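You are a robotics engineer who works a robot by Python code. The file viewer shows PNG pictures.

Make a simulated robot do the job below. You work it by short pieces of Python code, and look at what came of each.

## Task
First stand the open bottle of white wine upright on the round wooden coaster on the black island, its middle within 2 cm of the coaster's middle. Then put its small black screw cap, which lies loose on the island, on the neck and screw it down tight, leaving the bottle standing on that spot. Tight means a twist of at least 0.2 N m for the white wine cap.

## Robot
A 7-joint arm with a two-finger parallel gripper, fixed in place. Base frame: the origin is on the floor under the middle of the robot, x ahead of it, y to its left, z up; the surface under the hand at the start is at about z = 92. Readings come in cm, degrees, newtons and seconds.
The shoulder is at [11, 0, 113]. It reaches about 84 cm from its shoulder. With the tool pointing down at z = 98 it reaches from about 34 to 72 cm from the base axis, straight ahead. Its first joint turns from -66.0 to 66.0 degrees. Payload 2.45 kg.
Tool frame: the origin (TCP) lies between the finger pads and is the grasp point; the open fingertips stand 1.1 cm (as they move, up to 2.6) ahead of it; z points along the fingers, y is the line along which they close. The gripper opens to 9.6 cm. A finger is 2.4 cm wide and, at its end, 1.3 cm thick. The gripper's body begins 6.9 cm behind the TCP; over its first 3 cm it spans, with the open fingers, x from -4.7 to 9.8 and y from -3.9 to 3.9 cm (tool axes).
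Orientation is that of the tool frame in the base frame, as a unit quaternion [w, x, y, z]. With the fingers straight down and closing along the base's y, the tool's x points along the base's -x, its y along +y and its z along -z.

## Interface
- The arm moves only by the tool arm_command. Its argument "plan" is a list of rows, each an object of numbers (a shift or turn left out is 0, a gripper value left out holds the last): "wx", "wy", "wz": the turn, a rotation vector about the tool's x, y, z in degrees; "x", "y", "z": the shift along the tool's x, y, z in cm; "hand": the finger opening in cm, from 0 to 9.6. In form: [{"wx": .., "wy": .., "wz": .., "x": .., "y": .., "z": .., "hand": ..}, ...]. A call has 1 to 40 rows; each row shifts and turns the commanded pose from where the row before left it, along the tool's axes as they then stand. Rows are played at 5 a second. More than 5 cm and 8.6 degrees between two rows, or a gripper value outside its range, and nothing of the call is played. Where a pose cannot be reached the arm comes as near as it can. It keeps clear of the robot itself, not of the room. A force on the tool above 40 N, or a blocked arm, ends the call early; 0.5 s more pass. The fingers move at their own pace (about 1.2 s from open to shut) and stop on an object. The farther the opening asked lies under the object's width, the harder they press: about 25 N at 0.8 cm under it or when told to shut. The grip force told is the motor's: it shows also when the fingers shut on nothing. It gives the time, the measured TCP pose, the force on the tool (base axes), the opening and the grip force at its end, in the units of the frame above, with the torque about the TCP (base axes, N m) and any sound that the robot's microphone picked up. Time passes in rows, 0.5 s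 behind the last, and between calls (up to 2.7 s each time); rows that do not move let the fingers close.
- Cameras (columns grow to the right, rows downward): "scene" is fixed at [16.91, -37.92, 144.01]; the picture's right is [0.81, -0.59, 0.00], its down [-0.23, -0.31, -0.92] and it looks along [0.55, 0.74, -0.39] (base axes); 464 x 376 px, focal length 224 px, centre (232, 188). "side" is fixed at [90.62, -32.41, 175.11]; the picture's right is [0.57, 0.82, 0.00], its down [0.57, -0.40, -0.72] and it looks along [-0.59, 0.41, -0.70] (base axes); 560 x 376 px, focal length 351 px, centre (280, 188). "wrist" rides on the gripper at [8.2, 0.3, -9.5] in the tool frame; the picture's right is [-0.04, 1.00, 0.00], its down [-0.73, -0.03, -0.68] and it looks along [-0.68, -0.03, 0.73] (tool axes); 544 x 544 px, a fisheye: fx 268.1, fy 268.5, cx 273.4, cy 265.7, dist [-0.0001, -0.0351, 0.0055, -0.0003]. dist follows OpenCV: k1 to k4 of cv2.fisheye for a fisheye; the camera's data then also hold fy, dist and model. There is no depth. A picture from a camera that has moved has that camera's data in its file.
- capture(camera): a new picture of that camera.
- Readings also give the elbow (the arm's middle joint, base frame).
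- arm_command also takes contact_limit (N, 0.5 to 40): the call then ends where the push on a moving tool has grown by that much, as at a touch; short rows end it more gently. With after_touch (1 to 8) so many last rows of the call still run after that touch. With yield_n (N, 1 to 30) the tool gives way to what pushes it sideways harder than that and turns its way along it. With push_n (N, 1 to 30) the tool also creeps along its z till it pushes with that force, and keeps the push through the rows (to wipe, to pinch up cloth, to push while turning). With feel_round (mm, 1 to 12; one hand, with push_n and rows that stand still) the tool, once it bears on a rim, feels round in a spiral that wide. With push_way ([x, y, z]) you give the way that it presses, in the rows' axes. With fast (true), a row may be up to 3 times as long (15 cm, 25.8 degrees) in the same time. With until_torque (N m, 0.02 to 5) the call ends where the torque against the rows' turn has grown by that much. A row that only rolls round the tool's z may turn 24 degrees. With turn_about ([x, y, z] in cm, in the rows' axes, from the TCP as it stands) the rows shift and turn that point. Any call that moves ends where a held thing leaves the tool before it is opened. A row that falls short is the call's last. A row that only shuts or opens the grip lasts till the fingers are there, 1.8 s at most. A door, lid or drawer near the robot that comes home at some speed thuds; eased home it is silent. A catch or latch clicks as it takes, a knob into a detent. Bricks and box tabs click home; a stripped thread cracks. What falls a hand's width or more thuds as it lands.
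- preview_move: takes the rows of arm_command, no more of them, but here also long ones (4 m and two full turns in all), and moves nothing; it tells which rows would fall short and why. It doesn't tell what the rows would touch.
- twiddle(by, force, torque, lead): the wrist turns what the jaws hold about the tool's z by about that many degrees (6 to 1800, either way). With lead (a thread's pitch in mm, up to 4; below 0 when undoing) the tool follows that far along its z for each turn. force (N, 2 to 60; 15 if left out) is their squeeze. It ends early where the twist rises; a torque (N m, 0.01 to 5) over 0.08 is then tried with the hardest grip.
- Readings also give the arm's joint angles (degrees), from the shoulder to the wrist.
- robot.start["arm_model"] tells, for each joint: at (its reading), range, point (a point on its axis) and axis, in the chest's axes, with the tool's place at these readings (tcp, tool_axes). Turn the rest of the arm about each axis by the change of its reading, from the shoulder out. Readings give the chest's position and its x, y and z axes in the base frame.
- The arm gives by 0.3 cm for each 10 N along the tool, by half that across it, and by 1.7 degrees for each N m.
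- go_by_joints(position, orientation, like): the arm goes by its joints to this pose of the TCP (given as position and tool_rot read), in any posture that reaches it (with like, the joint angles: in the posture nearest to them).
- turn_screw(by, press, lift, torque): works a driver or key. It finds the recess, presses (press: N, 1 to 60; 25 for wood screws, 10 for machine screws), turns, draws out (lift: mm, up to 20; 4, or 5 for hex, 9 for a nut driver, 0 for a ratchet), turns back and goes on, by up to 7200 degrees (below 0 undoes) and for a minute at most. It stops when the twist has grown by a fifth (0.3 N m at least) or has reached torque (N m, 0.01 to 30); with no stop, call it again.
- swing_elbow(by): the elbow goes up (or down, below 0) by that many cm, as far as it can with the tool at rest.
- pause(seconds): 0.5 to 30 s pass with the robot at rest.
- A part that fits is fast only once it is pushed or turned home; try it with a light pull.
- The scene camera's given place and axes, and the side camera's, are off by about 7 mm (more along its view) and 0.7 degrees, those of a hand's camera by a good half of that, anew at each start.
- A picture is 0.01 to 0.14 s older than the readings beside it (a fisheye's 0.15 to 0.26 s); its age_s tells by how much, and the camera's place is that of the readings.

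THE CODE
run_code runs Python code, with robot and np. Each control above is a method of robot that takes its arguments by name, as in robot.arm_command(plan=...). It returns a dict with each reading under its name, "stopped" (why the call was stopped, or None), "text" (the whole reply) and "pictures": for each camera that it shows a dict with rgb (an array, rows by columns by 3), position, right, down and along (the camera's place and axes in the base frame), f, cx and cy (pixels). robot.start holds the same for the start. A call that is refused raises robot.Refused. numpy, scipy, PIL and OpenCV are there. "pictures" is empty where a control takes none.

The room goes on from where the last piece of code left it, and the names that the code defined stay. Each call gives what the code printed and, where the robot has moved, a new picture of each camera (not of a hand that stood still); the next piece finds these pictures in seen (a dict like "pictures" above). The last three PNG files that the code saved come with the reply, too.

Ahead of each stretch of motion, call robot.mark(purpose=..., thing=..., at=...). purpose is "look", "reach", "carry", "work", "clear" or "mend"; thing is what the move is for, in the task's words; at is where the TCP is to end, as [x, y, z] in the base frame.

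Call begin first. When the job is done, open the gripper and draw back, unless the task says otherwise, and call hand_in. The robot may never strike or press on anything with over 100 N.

Request:
begin()

```text
The code runs in /workdir/runs/start0.
time_s: 0.0
position: [35.47, -8.52, 132.98]
tool_rot: [0.0, 0.0, 1.0, -0.001]
force: [1.3, 0.4, 0.2]
torque: [-0.02, 0.01, -0.02]
width: 9.58
gripper_force: 0.0
joint angles: [15.2, -9.4, -3.4, 86.2, -0.6, 103.2, -18.7]
elbow: [8.08, 0.43, 145.05]
chest position: [10.98, 0.03, 112.92]
chest axes: [[1.0, -0.0002, 0.0], [0.0002, 1.0, 0.0], [0.0, 0.0, 1.0]]
at 0 s; pictures: scene, wrist, side
```

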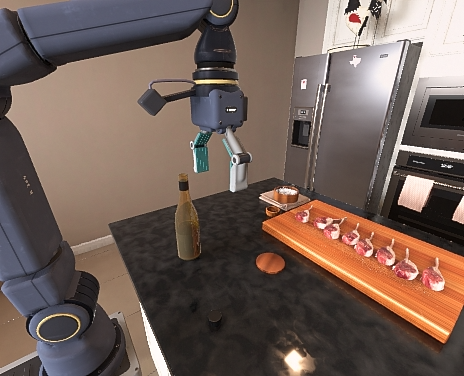

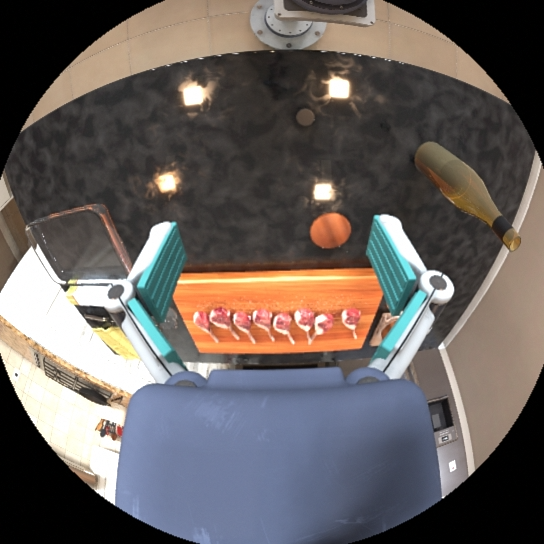

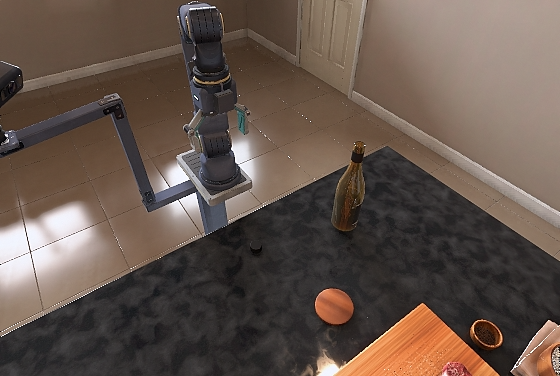

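```python
from PIL import Image
import cv2
print(robot.start.keys())
print(robot.start['arm_model'])
S=robot.start['pictures']
for k,v in S.items():
    print(k,{a:b for a,b in v.items() if a!='rgb'})
    Image.fromarray(v['rgb']).resize((v['rgb'].shape[1]*3,v['rgb'].shape[0]*3),Image.BICUBIC).save(k+'0.png')
```

```text
dict_keys(['stopped', 'text', 'time_s', 'position', 'tool_rot', 'force', 'torque', 'width', 'gripper_force', 'joint angles', 'elbow', 'chest position', 'chest axes', 'pictures', 'arm_model'])
{'at': [15.21, -9.39, -3.41, 86.18, -0.57, 103.2, -18.7], 'range': [[-64.0, 64.0], [-84.0, 118.0], [-147.0, 147.0], [2.0, 147.0], [-164.0, 164.0], [-115.0, 115.0], [-172.0, 172.0]], 'point': [[0.0, 0.0, -11.6], [0.0, 0.0, 0.0], [-1.52, 0.41, 9.54], [-2.48, 0.5, 32.26], [5.69, -2.29, 37.14], [24.35, -8.62, 41.76], [24.35, -8.62, 35.26]], 'axis': [[0.0, 0.0, -1.0], [0.2624, 0.965, 0.0], [-0.1575, 0.0428, 0.9866], [0.3186, 0.9478, 0.0097], [0.9221, -0.3123, 0.2282], [0.3208, 0.9471, 0.0], [-0.0001, 0.0, -1.0]], 'slides': [False, False, False, False, False, False, False], 'tcp': [24.35, -8.61, 20.1], 'tool_axes': [[-1.0, 0.0002, 0.0001], [0.0002, 1.0, 0.0], [-0.0001, 0.0, -1.0]]}
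scene {'position': array([ 16.91, -37.92, 144.01]), 'right': array([ 0.8067, -0.591 ,  0.    ]), 'down': array([-0.2286, -0.3121, -0.9222]), 'along': array([ 0.545 ,  0.7439, -0.3868]), 'f': 224.0, 'cx': 232.0, 'cy': 188.0, 'age_s': 0.112}
wrist {'position': array([ 27.12,  -8.3 , 142.69]), 'right': array([3.970e-02, 9.992e-01, 8.000e-04]), 'down': array([ 0.7345, -0.0298,  0.678 ]), 'along': array([ 0.6775, -0.0263, -0.7351]), 'f': 268.1, 'cx': 273.4, 'cy': 265.7, 'fy': 268.5, 'dist': array([-0.0001, -0.0351,  0.0055, -0.0003]), 'model': 'fisheye', 'age_s': 0.231}
side {'position': array([ 90.62, -32.41, 175.11]), 'right': array([0.5718, 0.8204, 0.    ]), 'down': array([ 0.571, -0.398, -0.718]), 'along': array([-0.5891,  0.4106, -0.696 ]), 'f': 350.8, 'cx': 280.0, 'cy': 188.0, 'age_s': 0.1}
at 0 s; pictures: scene0.png, wrist0.png, side0.png
```

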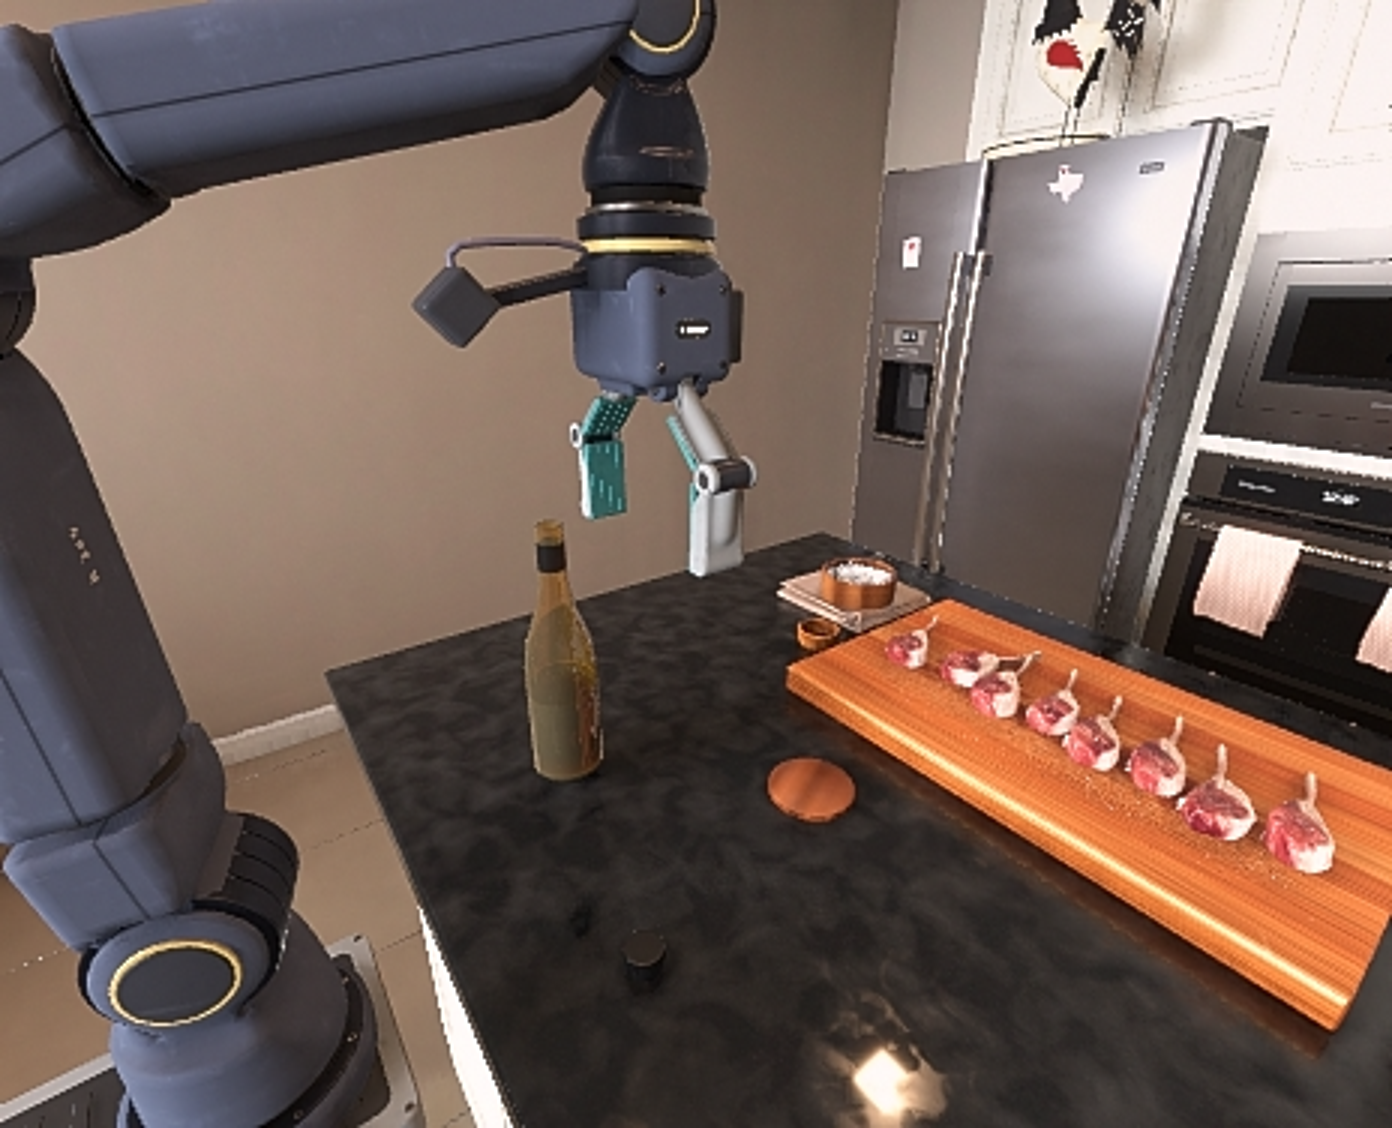

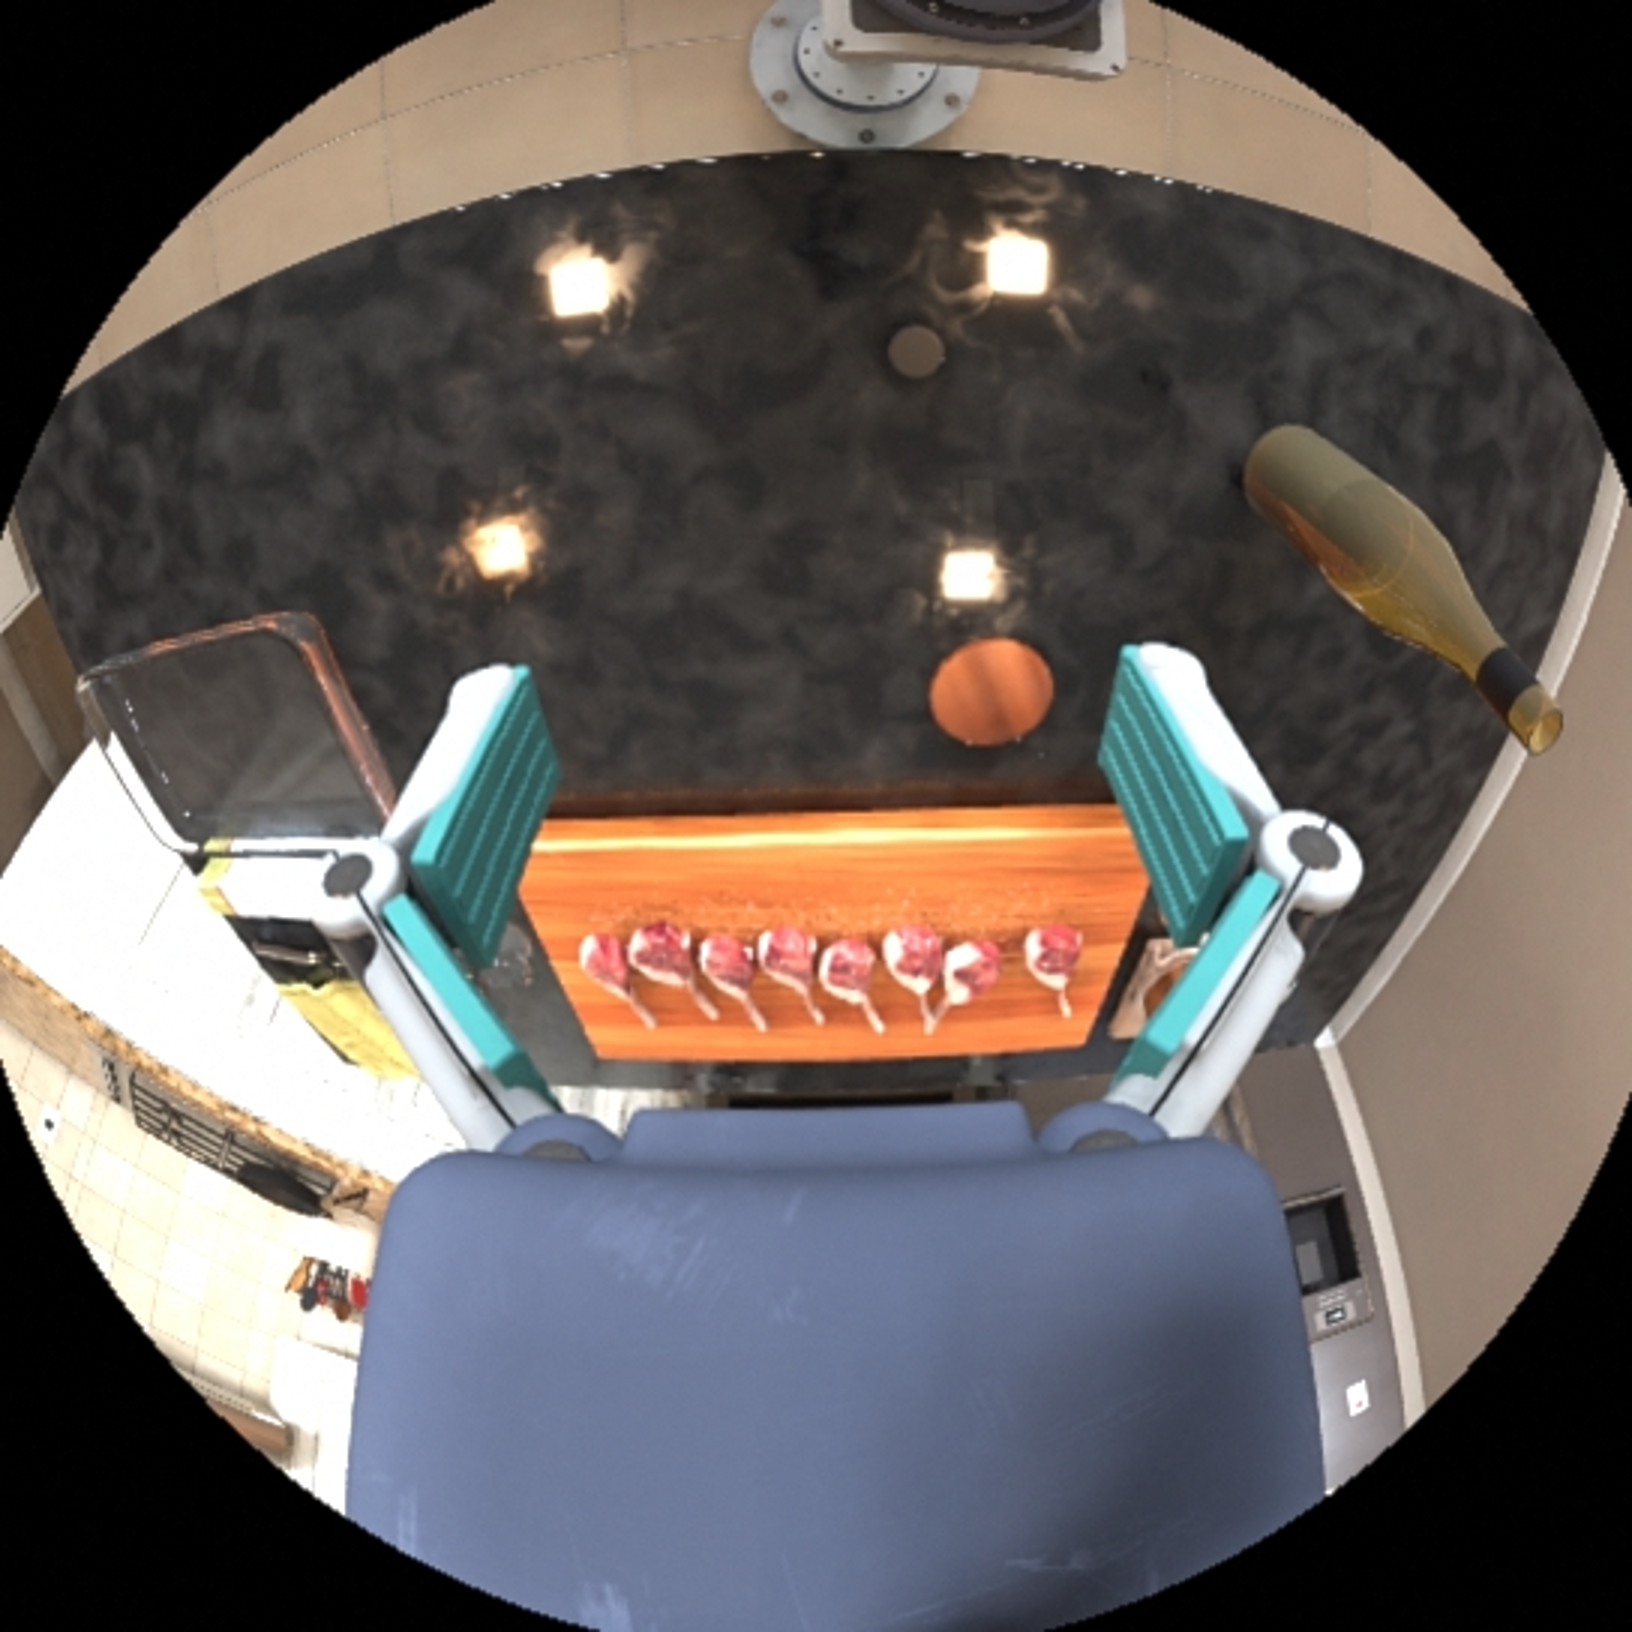

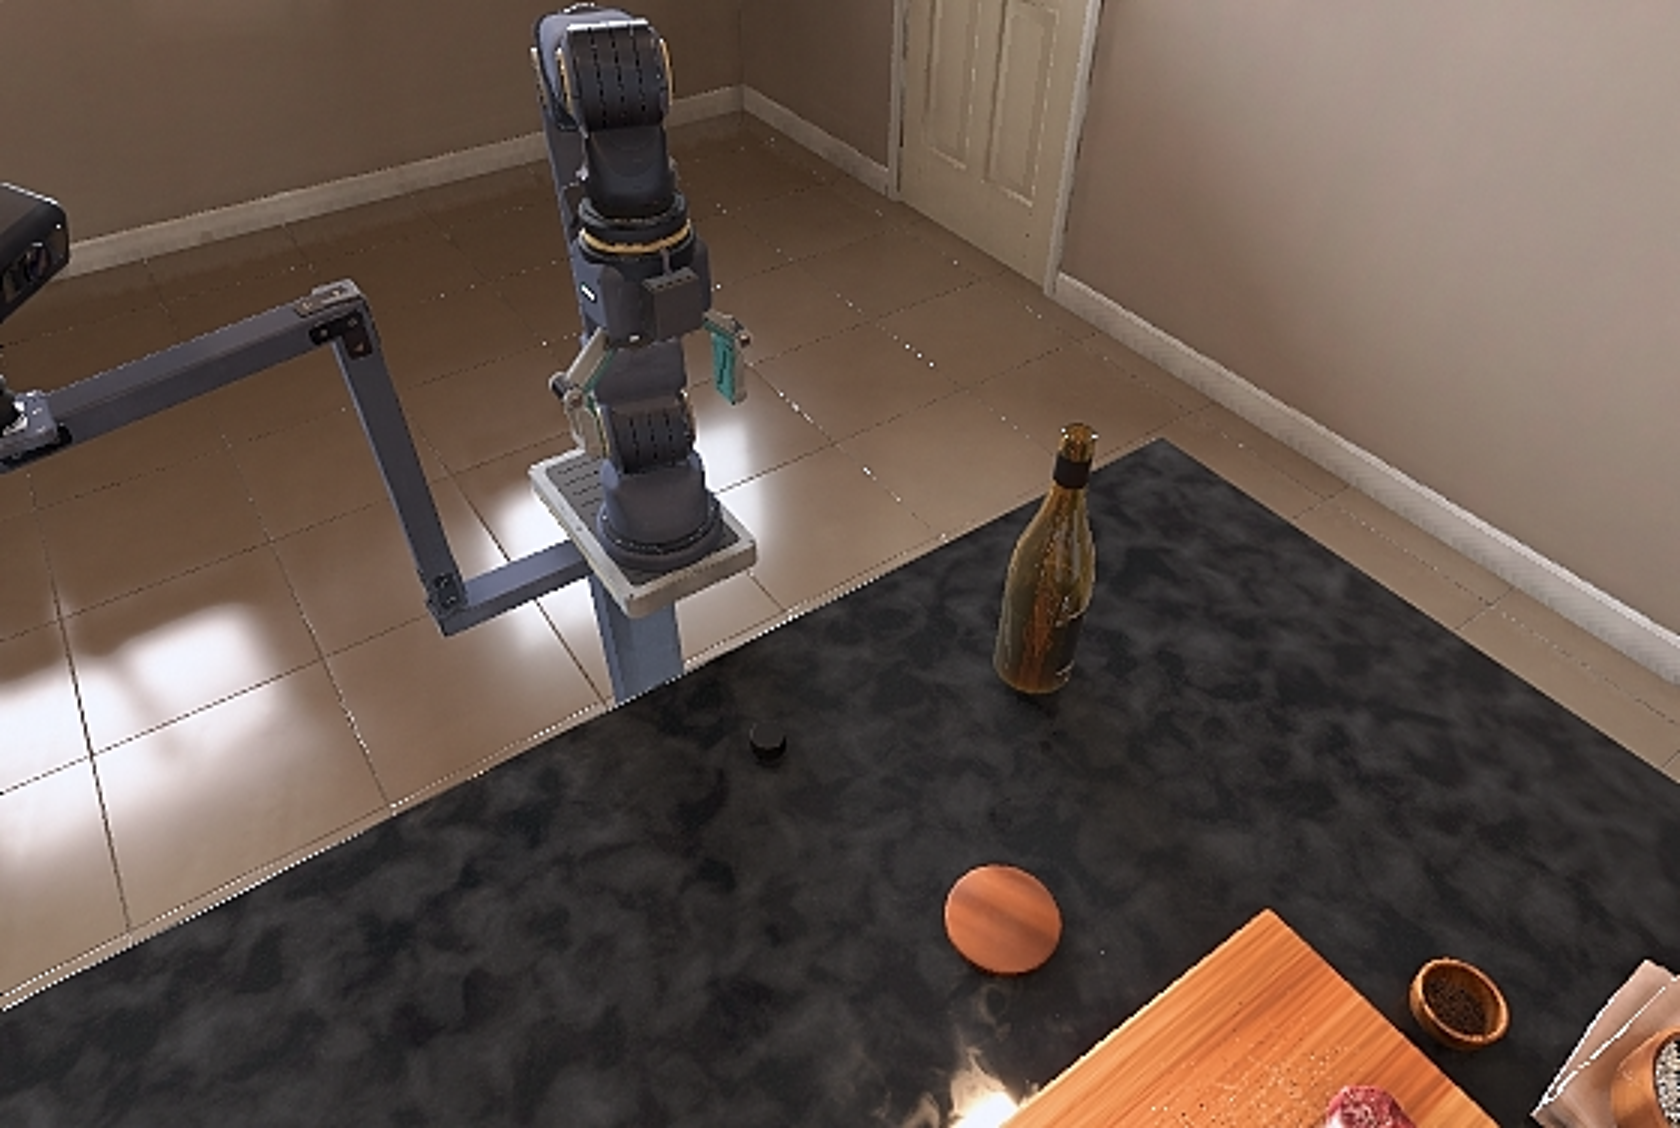

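```python
from scipy.spatial.transform import Rotation as Rot
from scipy.optimize import least_squares
def CR(c): return np.stack([c['right'],c['down'],c['along']],1)
def ray(c,u,v):
    if c.get('model')=='fisheye':
        x=(u-c['cx'])/c['f'];y=(v-c['cy'])/c['fy'];td=np.hypot(x,y);t=td;k=c['dist']
        for i in range(30): t=td/(1+k[0]*t**2+k[1]*t**4+k[2]*t**6+k[3]*t**8)
        d=np.array([x/td*np.sin(t),y/td*np.sin(t),np.cos(t)])
    else: d=np.array([(u-c['cx'])/c['f'],(v-c['cy'])/c['f'],1])
    d=CR(c)@d
    return d/np.linalg.norm(d)
def proj(c,P):
    q=(np.atleast_2d(P)-c['position'])@CR(c)
    if c.get('model')=='fisheye':
        r=np.hypot(q[:,0],q[:,1]);t=np.arctan2(r,q[:,2]);k=c['dist']
        td=t*(1+k[0]*t**2+k[1]*t**4+k[2]*t**6+k[3]*t**8)
        o=np.stack([c['cx']+c['f']*td*q[:,0]/r,c['cy']+c['fy']*td*q[:,1]/r],1)
    else: o=np.stack([c['cx']+c['f']*q[:,0]/q[:,2],c['cy']+c['f']*q[:,1]/q[:,2]],1)
    return o if np.ndim(P)>1 else o[0]
def onz(c,u,v,z):
    d=ray(c,u,v);return c['position']+d*(z-c['position'][2])/d[2]
def tri(obs):
    A=np.zeros((3,3));b=np.zeros(3)
    for c,u,v in obs:
        d=ray(c,u,v);M=np.eye(3)-np.outer(d,d);A+=M;b+=M@c['position']
    p=np.linalg.solve(A,b)
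    return p,[np.round(proj(c,p)-[u,v],1) for c,u,v in obs]
def cap(name,n=4):
    L=[robot.capture(camera=name)['pictures'][name] for i in range(n)]
    c=dict(L[-1]);c['rgb']=np.mean([l['rgb'].astype(float) for l in L],0);return c
from PIL import ImageDraw
def crop(c,x0,y0,w,h,s=10,gam=1,pts=None,grid=10):
    a=np.asarray(c['rgb'],float)[y0:y0+h,x0:x0+w]
    a=255*(a/255)**gam
    a=cv2.resize(a,None,fx=s,fy=s,interpolation=cv2.INTER_CUBIC)
    im=Image.fromarray(np.clip(a,0,255).astype(np.uint8));d=ImageDraw.Draw(im)
    for x in range(x0,x0+w):
        if x%grid==0: X=(x-x0+.5)*s;d.line([X,0,X,8],fill='yellow');d.text((X+2,8),str(x),fill='yellow')
    for y in range(y0,y0+h):
        if y%grid==0: Y=(y-y0+.5)*s;d.line([0,Y,8,Y],fill='yellow');d.text((10,Y-5),str(y),fill='yellow')
    if pts is not None:
        for p in pts:
            X=(p[0]-x0+.5)*s;Y=(p[1]-y0+.5)*s;d.ellipse([X-1,Y-1,X+1,Y+1],fill=(0,255,0))
    return im
def row(ims,name):
    o=Image.new('RGB',(sum(i.width for i in ims),max(i.height for i in ims)));x=0
    for i in ims:o.paste(i,(x,0));x+=i.width
    o.save(name)
np.set_printoptions(precision=3,suppress=True)
P0={k:cap(k) for k in ['scene','side','wrist']}
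sc,sd,wr=P0['scene'],P0['side'],P0['wrist']
f=lambda x:x/3-.5
for n,o in dict(coaster=[(811,787),(1003,917),(992,692)],cap=[(645,946),(768,737),(916,351)],top=[(549,523),(1078,432),(1545,731)]).items():
    print(n,tri([(c,f(p[0]),f(p[1])) for c,p in zip([sc,sd,wr],o)]))
row([crop(sc,165,165,45,100,10,.7),crop(sd,322,135,55,100,10,.7)],'a.png')
row([crop(wr,405,135,125,125,9,.7)],'b.png')
row([crop(sc,200,305,30,30,16,.5),crop(sd,241,233,30,30,16,.5),crop(wr,290,102,30,30,16,.5)],'c.png')
```

```text
coaster (array([63.059,  3.474, 91.678]), [array([-0.3, -0.9]), array([0.1, 0.6]), array([-0.7, -0.9])])
cap (array([36.627, -3.223, 92.967]), [array([-0.8, -0.6]), array([0.4, 0.3]), array([-1.4, -0.1])])
top (array([ 43.497,  24.768, 121.423]), [array([-0.5, -1.3]), array([0.2, 0.5]), array([-1.5, -1.5])])
at 0 s; pictures: a.png, b.png, c.png
```

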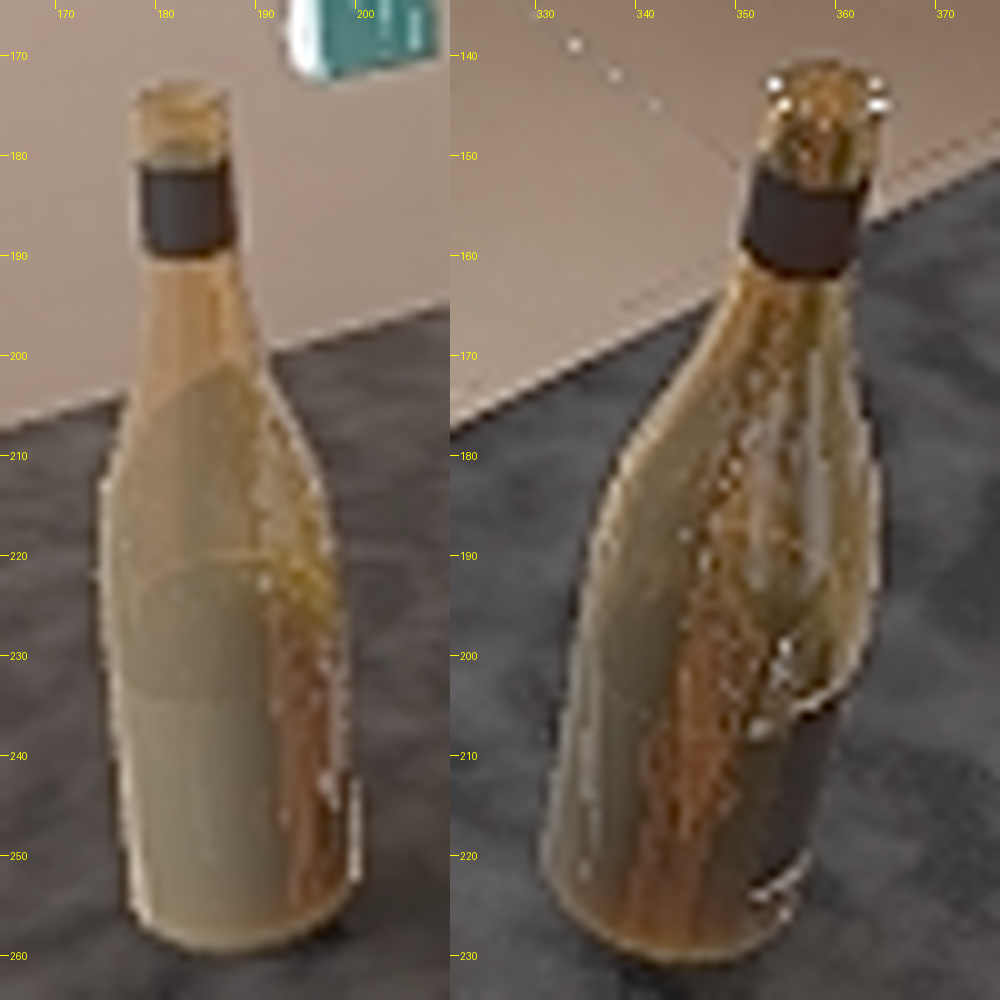

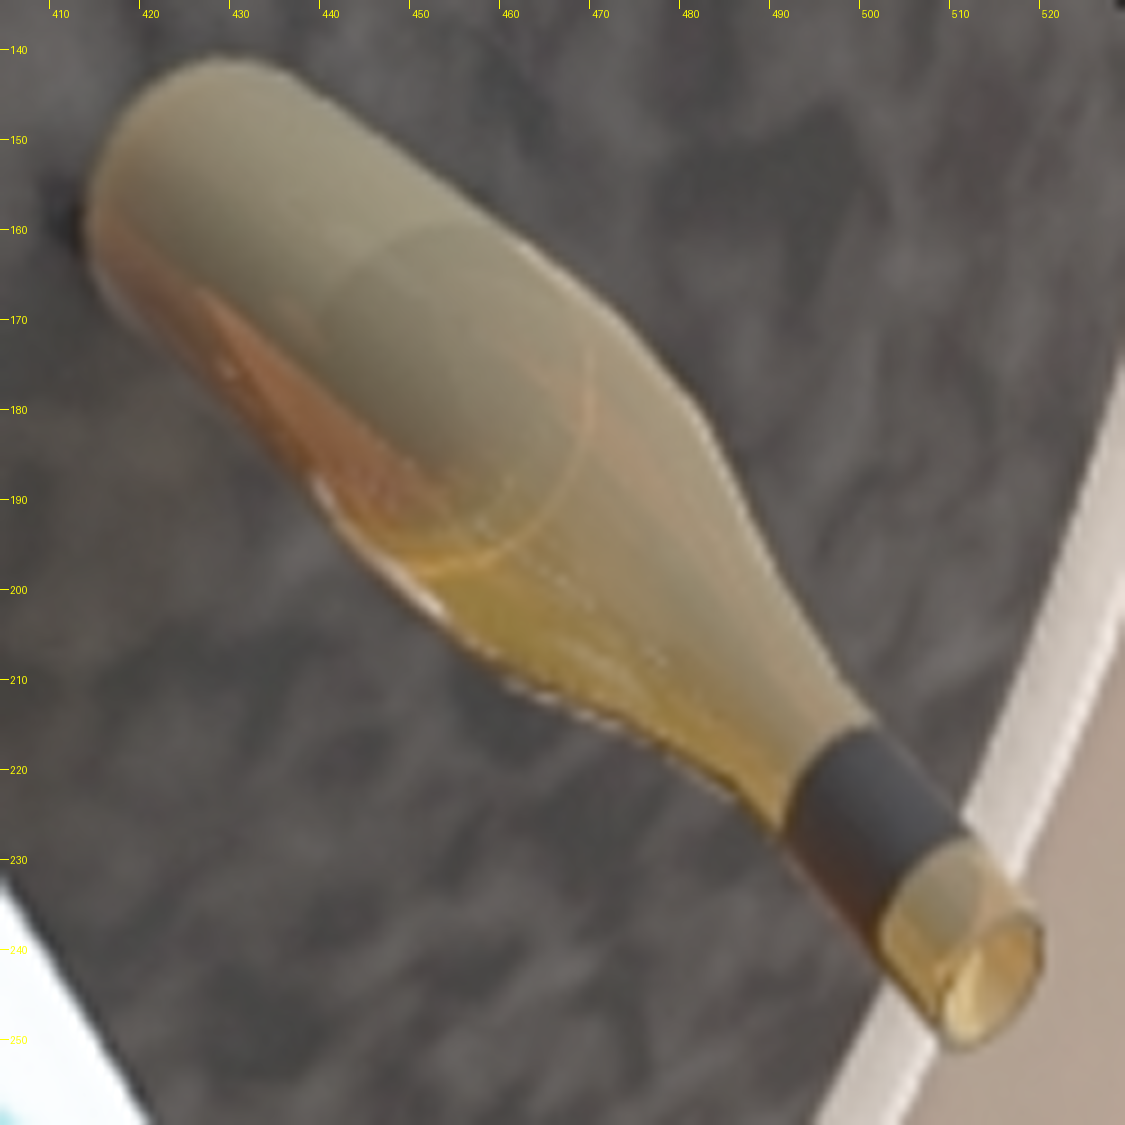

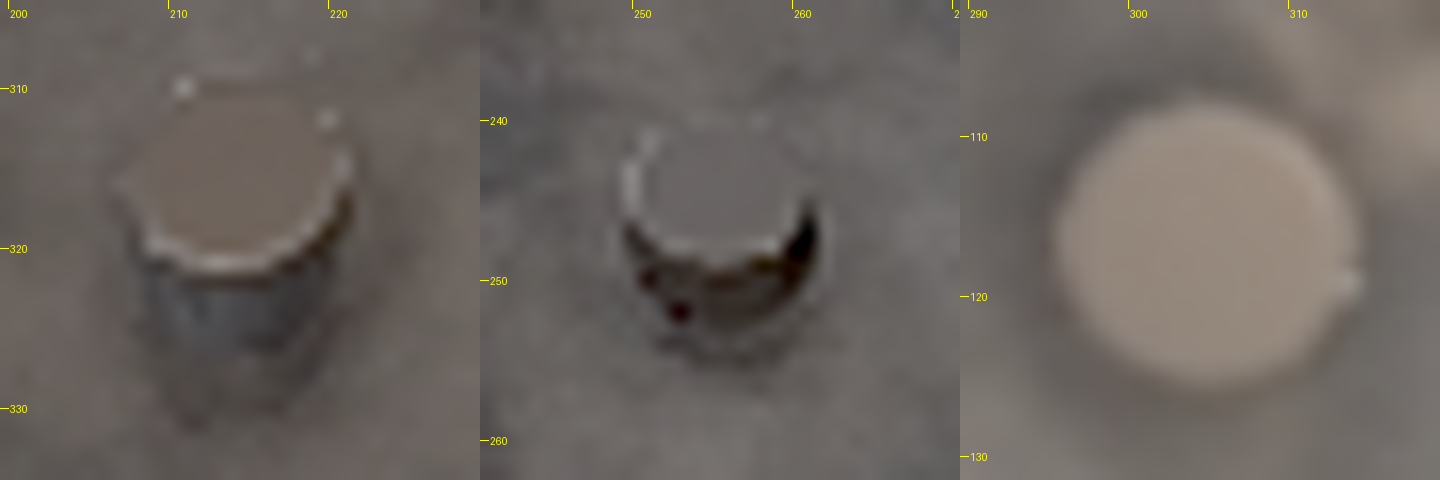

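```python
def Rq(q): return Rot.from_quat([q[1],q[2],q[3],q[0]])
RD=Rot.from_matrix(np.diag([-1.,1,-1]))
def Ryaw(a): return Rot.from_euler('z',a,degrees=True)*RD
def mkrow(p0,R0,p1,R1,hand=None):
    d=R0.inv().apply(np.array(p1,float)-p0);w=(R0.inv()*R1).as_rotvec(degrees=True)
    r=dict(x=d[0],y=d[1],z=d[2],wx=w[0],wy=w[1],wz=w[2]);r={k:float(round(v,4)) for k,v in r.items()}
    if hand is not None:r['hand']=float(hand)
    return r
last=robot.start
p0=np.array(last['position']);R0=Rq(last['tool_rot'])
for P in [(43.5,24.8,126),(63,3.5,122),(63,3.5,124),(63,3.5,125),(63,3.5,126),(62,3.5,125),(62,3.5,126),(62,3.5,127),(62,3.5,128),(61.5,3.5,127),(36.6,-3.2,94)]:
    r=robot.preview_move(plan=[mkrow(p0,R0,P,RD)])
    print(P,r['text'])
```

```text
(43.5, 24.8, 126) every row is in reach
(63, 3.5, 122) every row is in reach
(63, 3.5, 124) every row is in reach
(63, 3.5, 125) every row is in reach
(63, 3.5, 126) would fall short: row 1 (row 1: joint 6 at its end (1 is at the shoulder); short by 0.4 cm and 0.0 degrees; no clear posture reaches the last pose from here; it does with the tool turned by [0.0, -15.0, 0.0] degrees about the base axes)
(62, 3.5, 125) every row is in reach
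(62, 3.5, 126) every row is in reach
(62, 3.5, 127) every row is in reach
(62, 3.5, 128) would fall short: row 1 (row 1: joint 6 at its end (1 is at the shoulder); short by 1.0 cm and 0.0 degrees; no clear posture reaches the last pose from here; it does with the tool turned by [21.0, -21.0, 0.0] degrees about the base axes)
(61.5, 3.5, 127) every row is in reach
(36.6, -3.2, 94) every row is in reach
at 0 s; pictures: scene, wrist, side
```

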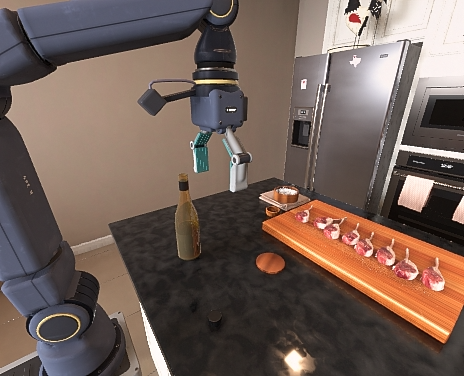

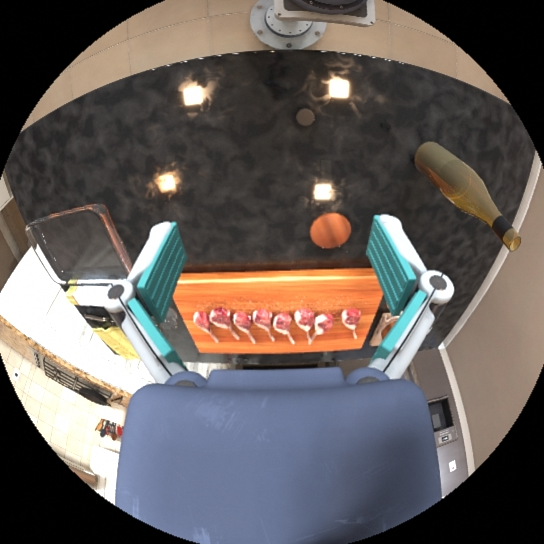

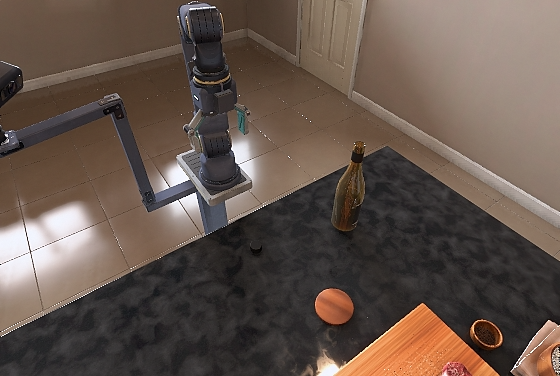

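```python
from scipy.interpolate import CubicSpline, PchipInterpolator
from scipy.spatial.transform import Slerp
def show(r):
    print({k:r[k] for k in r if k not in('pictures','text','chest position','chest axes','elbow','arm_model')})
def cur(): return np.array(last['position'],float),Rq(last['tool_rot'])
def path(way,R1=None,hand=None,step=3.0,start=None,n=None,handfrom=0):
    p0,R0=start or cur()
    if R1 is None:R1=R0
    W=np.vstack([p0]+[np.array(w,float) for w in way])
    s=np.r_[0,np.cumsum(np.linalg.norm(np.diff(W,axis=0),axis=1))]+np.arange(len(W))*1e-6
    sp=PchipInterpolator(s,W)
    ang=np.degrees((R0.inv()*R1).magnitude())
    n=n or int(max(2,np.ceil(1.5*s[-1]/step),np.ceil(1.5*ang/7.5)))
    sl=Slerp([0,1],Rot.concatenate([R0,R1]))
    rows=[];pp,Rp=p0,R0
    for i in range(1,n+1):
        t=i/n;u=min(1,3*t*t-2*t**3)
        p=sp(u*s[-1]);R=sl(u)
        rows.append(mkrow(pp,Rp,p,R,hand if t>=handfrom else None));pp,Rp=p,R
    return rows
def go(rows,**k):
    global last
    last=robot.arm_command(plan=rows,**k);print(last['text']);return last
robot.mark(purpose='reach',thing='bottle of white wine',at=[43.5,24.8,126])
go(path([(42.3,20,130),(43.5,24.8,126)],RD,hand=7,step=4.2))
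P1={k:cap(k) for k in ['scene','side','wrist']};L1=last
row([crop(P1['wrist'],172,120,200,200,5,.8)],'a.png')
```

```text
time_s: 3.0
position: [43.31, 24.7, 126.11]
tool_rot: [0.0, 0.0, 1.0, -0.001]
force: [0.6, -0.9, 0.9]
torque: [-0.01, -0.04, -0.01]
width: 6.98
gripper_force: 0.1
joint angles: [-16.6, 16.7, 28.7, 71.5, -8.0, 93.8, 43.8]
elbow: [21.69, 4.59, 142.94]
joints allow a turn about the tool's z of: [130.0, -250.0]
chest position: [10.98, 0.03, 112.92]
chest axes: [[1.0, 0.0, 0.0], [0.0, 1.0, 0.0], [0.0, 0.0, 1.0]]
at 3 s; pictures: scene, wrist, side, a.png
```

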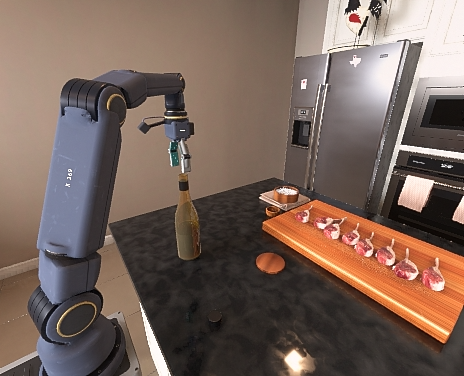

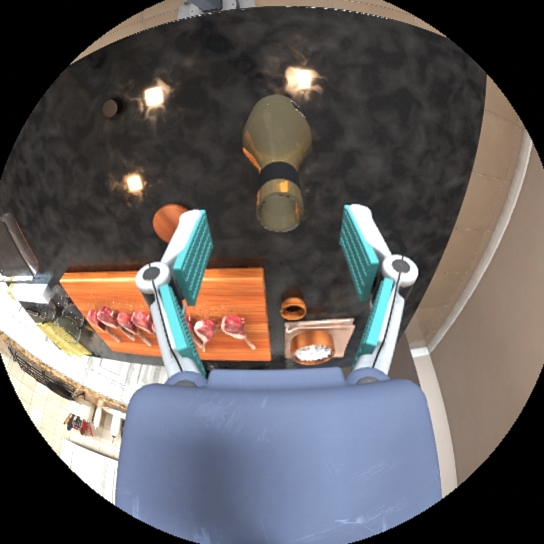

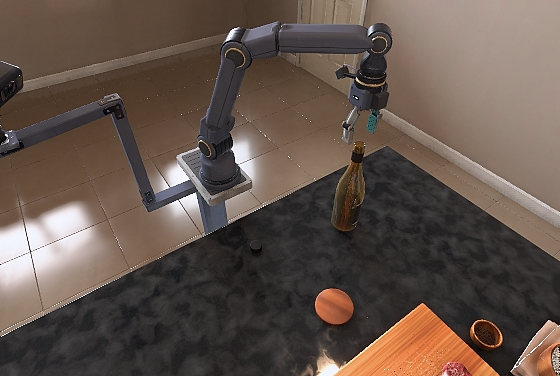

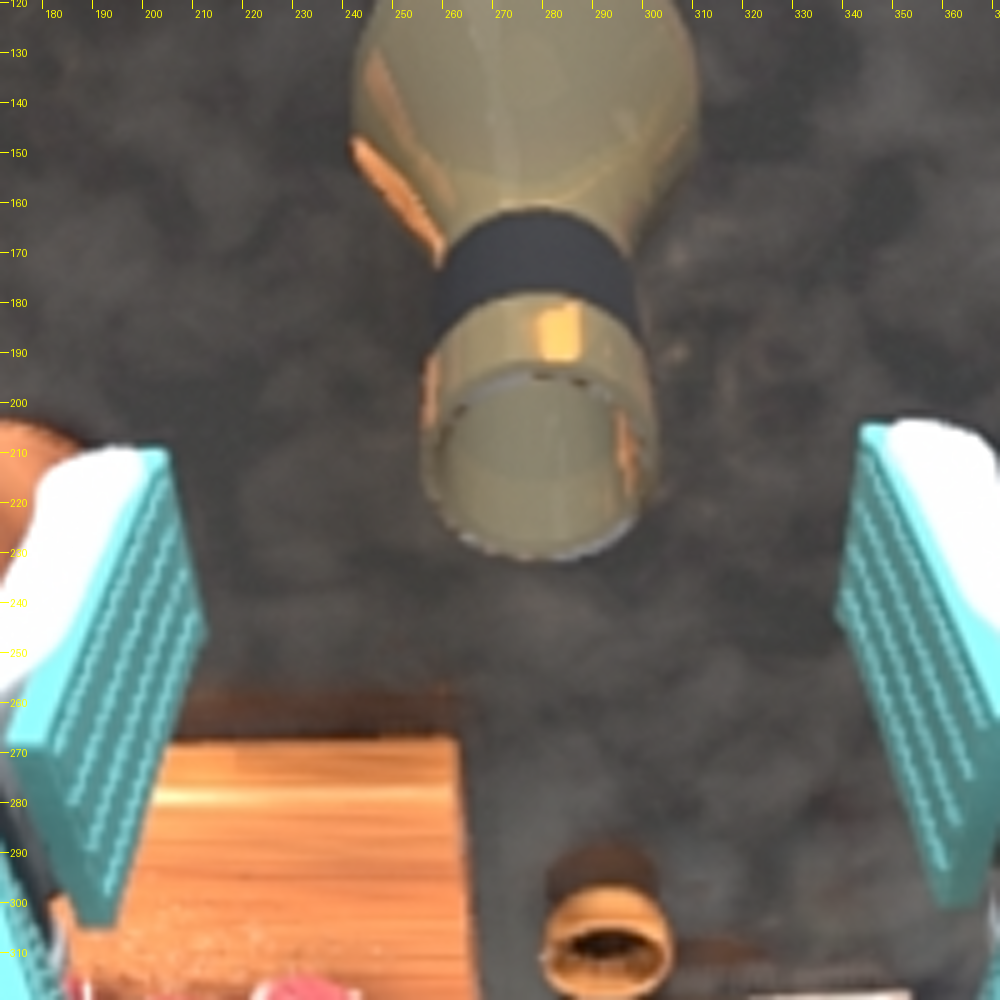

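```python
w1=P1['wrist']
row([crop(sc,185,125,75,75,10,.8),crop(sd,178,95,80,75,10,.7)],'a.png')
row([crop(P1['scene'],155,130,50,50,14,.8),crop(P1['side'],335,98,55,55,14,.7)],'b.png')
row([crop(w1,95,92,32,32,14,.6),crop(wr,305,205,50,50,9,.8),crop(sc,250,243,40,40,11,.8),crop(sd,309,281,50,50,9,.8)],'c.png')
print({a:b for a,b in w1.items() if a!='rgb'})
for c,L in ((wr,robot.start),(w1,L1)):
    R=Rq(L['tool_rot']);print(R.inv().apply(c['position']-L['position']), R.inv().as_matrix()@CR(c))
r=robot.capture(camera='wrist');show(r)
```

```text
{'position': array([ 35.06,  25.25, 135.77]), 'right': array([ 0.039,  0.999, -0.002]), 'down': array([ 0.733, -0.027,  0.679]), 'along': array([ 0.679, -0.028, -0.734]), 'f': 268.1, 'cx': 273.4, 'cy': 265.7, 'fy': 268.5, 'dist': array([-0.   , -0.035,  0.005, -0.   ]), 'model': 'fisheye', 'age_s': 0.219}
[ 8.35   0.201 -9.71 ] [[-0.04  -0.735 -0.677]
 [ 0.999 -0.031 -0.025]
 [-0.003 -0.678  0.735]]
[ 8.25   0.531 -9.661] [[-0.039 -0.733 -0.679]
 [ 0.999 -0.029 -0.027]
 [ 0.    -0.679  0.734]]
{'stopped': None, 'taken': ''}
at 3 s; pictures: a.png, b.png, c.png
```

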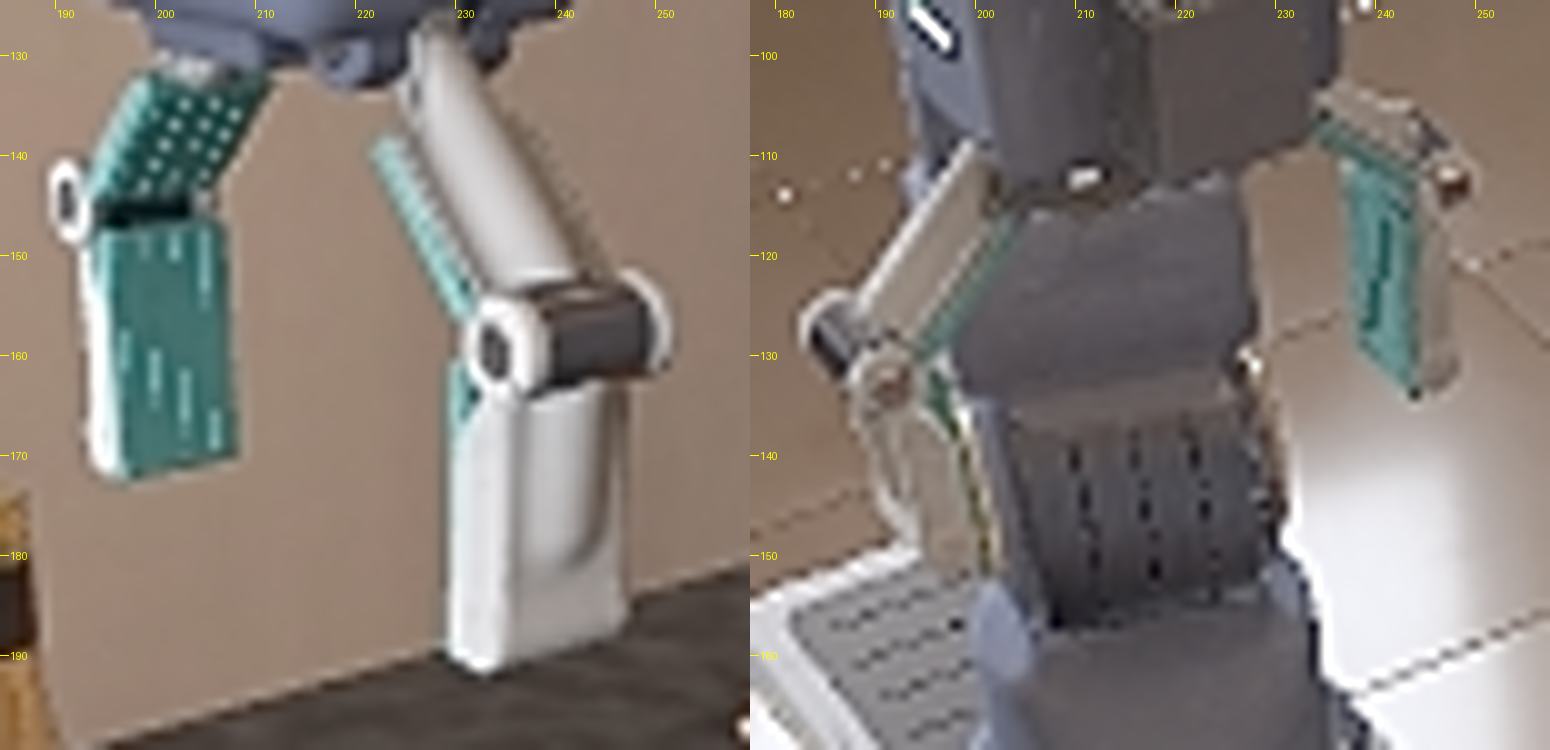

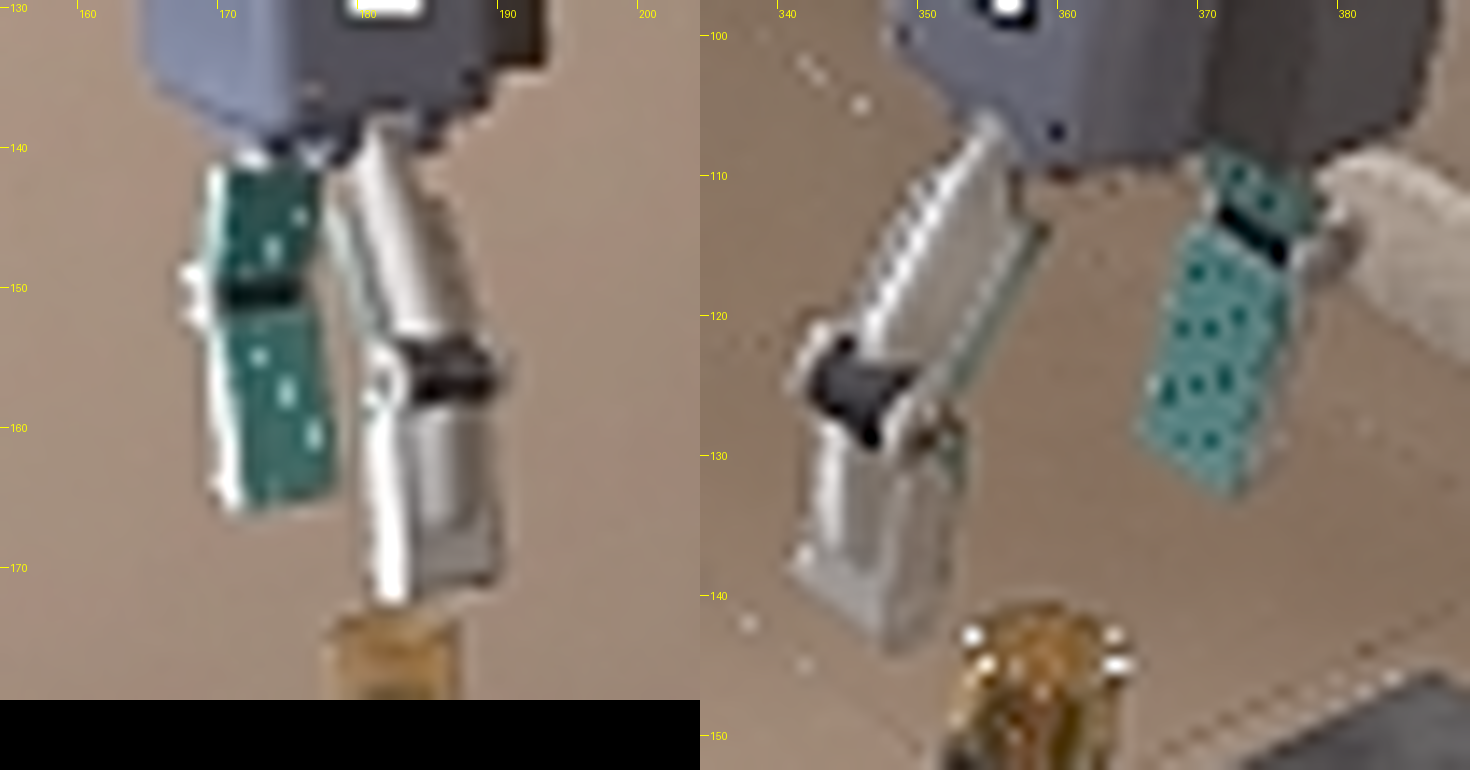

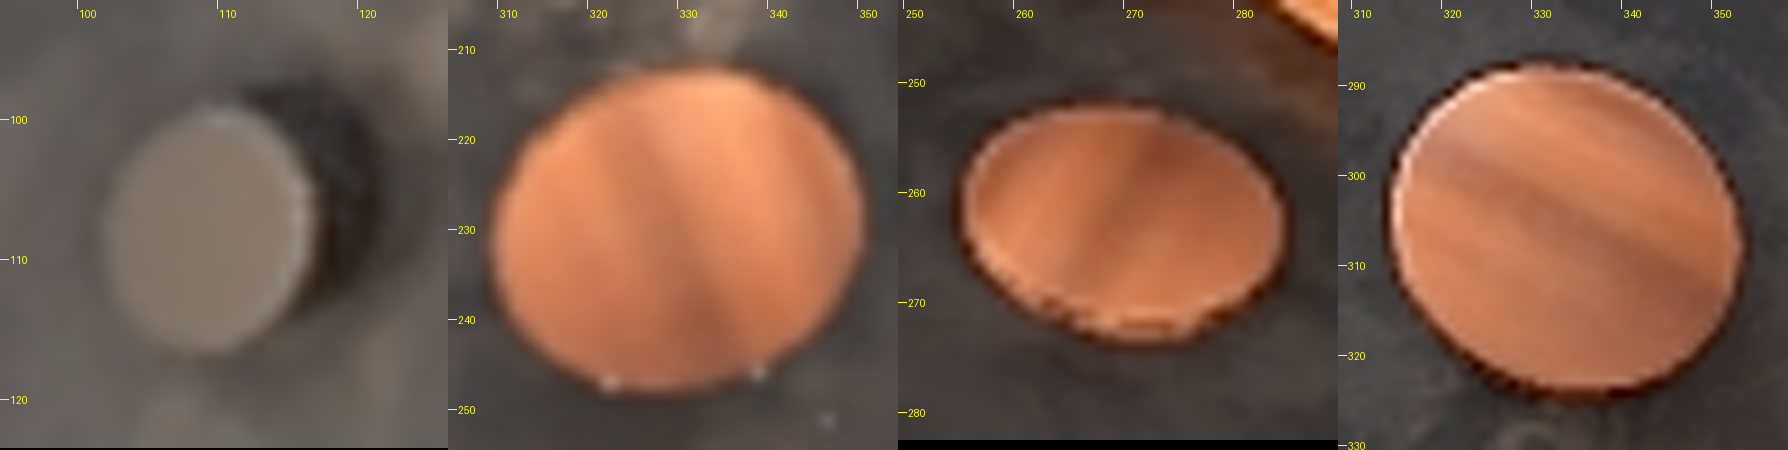

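```python
print(last['pictures'].keys())
for c in [last['pictures'].get('wrist'),seen.get('wrist'),w1,robot.capture(camera='wrist')['pictures']['wrist'],S['wrist'],wr]:
    if c: print(c['position'],c['along'],c['right'])
print(last['position'],last['tool_rot'],last['joint angles'])
AM=robot.start['arm_model']
def fk(q):
    p=np.array(AM['tcp'],float);R=Rot.from_matrix(np.array(AM['tool_axes']).T)
    for i in range(6,-1,-1):
        Q=Rot.from_rotvec(np.array(AM['axis'][i])*np.radians(q[i]-AM['at'][i]));o=np.array(AM['point'][i])
        p=Q.apply(p-o)+o;R=Q*R
    return p+np.array(robot.start['chest position']),R
print(fk(last['joint angles'])[0],fk(robot.start['joint angles'])[0])
print(tri([(wr,515,243.5),(w1,279.6,211.6)]))
print(tri([(wr,304.9,116.5),(w1,109.4,107.8)]))
print(tri([(wr,515,243.5),(w1,279.6,211.6),(sc,182.6,174.5),(sd,358.8,144.2)]))
```

```text
dict_keys([])
[ 35.06  25.25 135.77] [ 0.679 -0.028 -0.734] [ 0.039  0.999 -0.002]
[ 35.06  25.25 135.77] [ 0.679 -0.028 -0.734] [ 0.039  0.999 -0.002]
[ 35.06  25.25 135.77] [ 0.679 -0.028 -0.734] [ 0.039  0.999 -0.002]
[ 27.12  -8.3  142.69] [ 0.677 -0.026 -0.735] [0.04  0.999 0.001]
[ 27.12  -8.3  142.69] [ 0.677 -0.026 -0.735] [0.04  0.999 0.001]
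[43.31, 24.7, 126.11] [0.0, 0.0, 1.0, -0.001] [-16.6, 16.7, 28.7, 71.5, -8.0, 93.8, 43.8]
[ 43.301  24.722 126.12 ] [ 35.322  -8.579 133.015]
(array([ 43.663,  25.262, 121.613]), [array([-0., -0.]), array([0., 0.])])
(array([36.691, -2.974, 93.088]), [array([-0.1,  0.4]), array([ 0. , -0.4])])
(array([ 43.636,  25.062, 121.23 ]), [array([-2. , -1.9]), array([-3.3, -3.4]), array([-0.6, -1.7]), array([1.4, 0.3])])
at 3 s; pictures: none, as the robot has not moved
```

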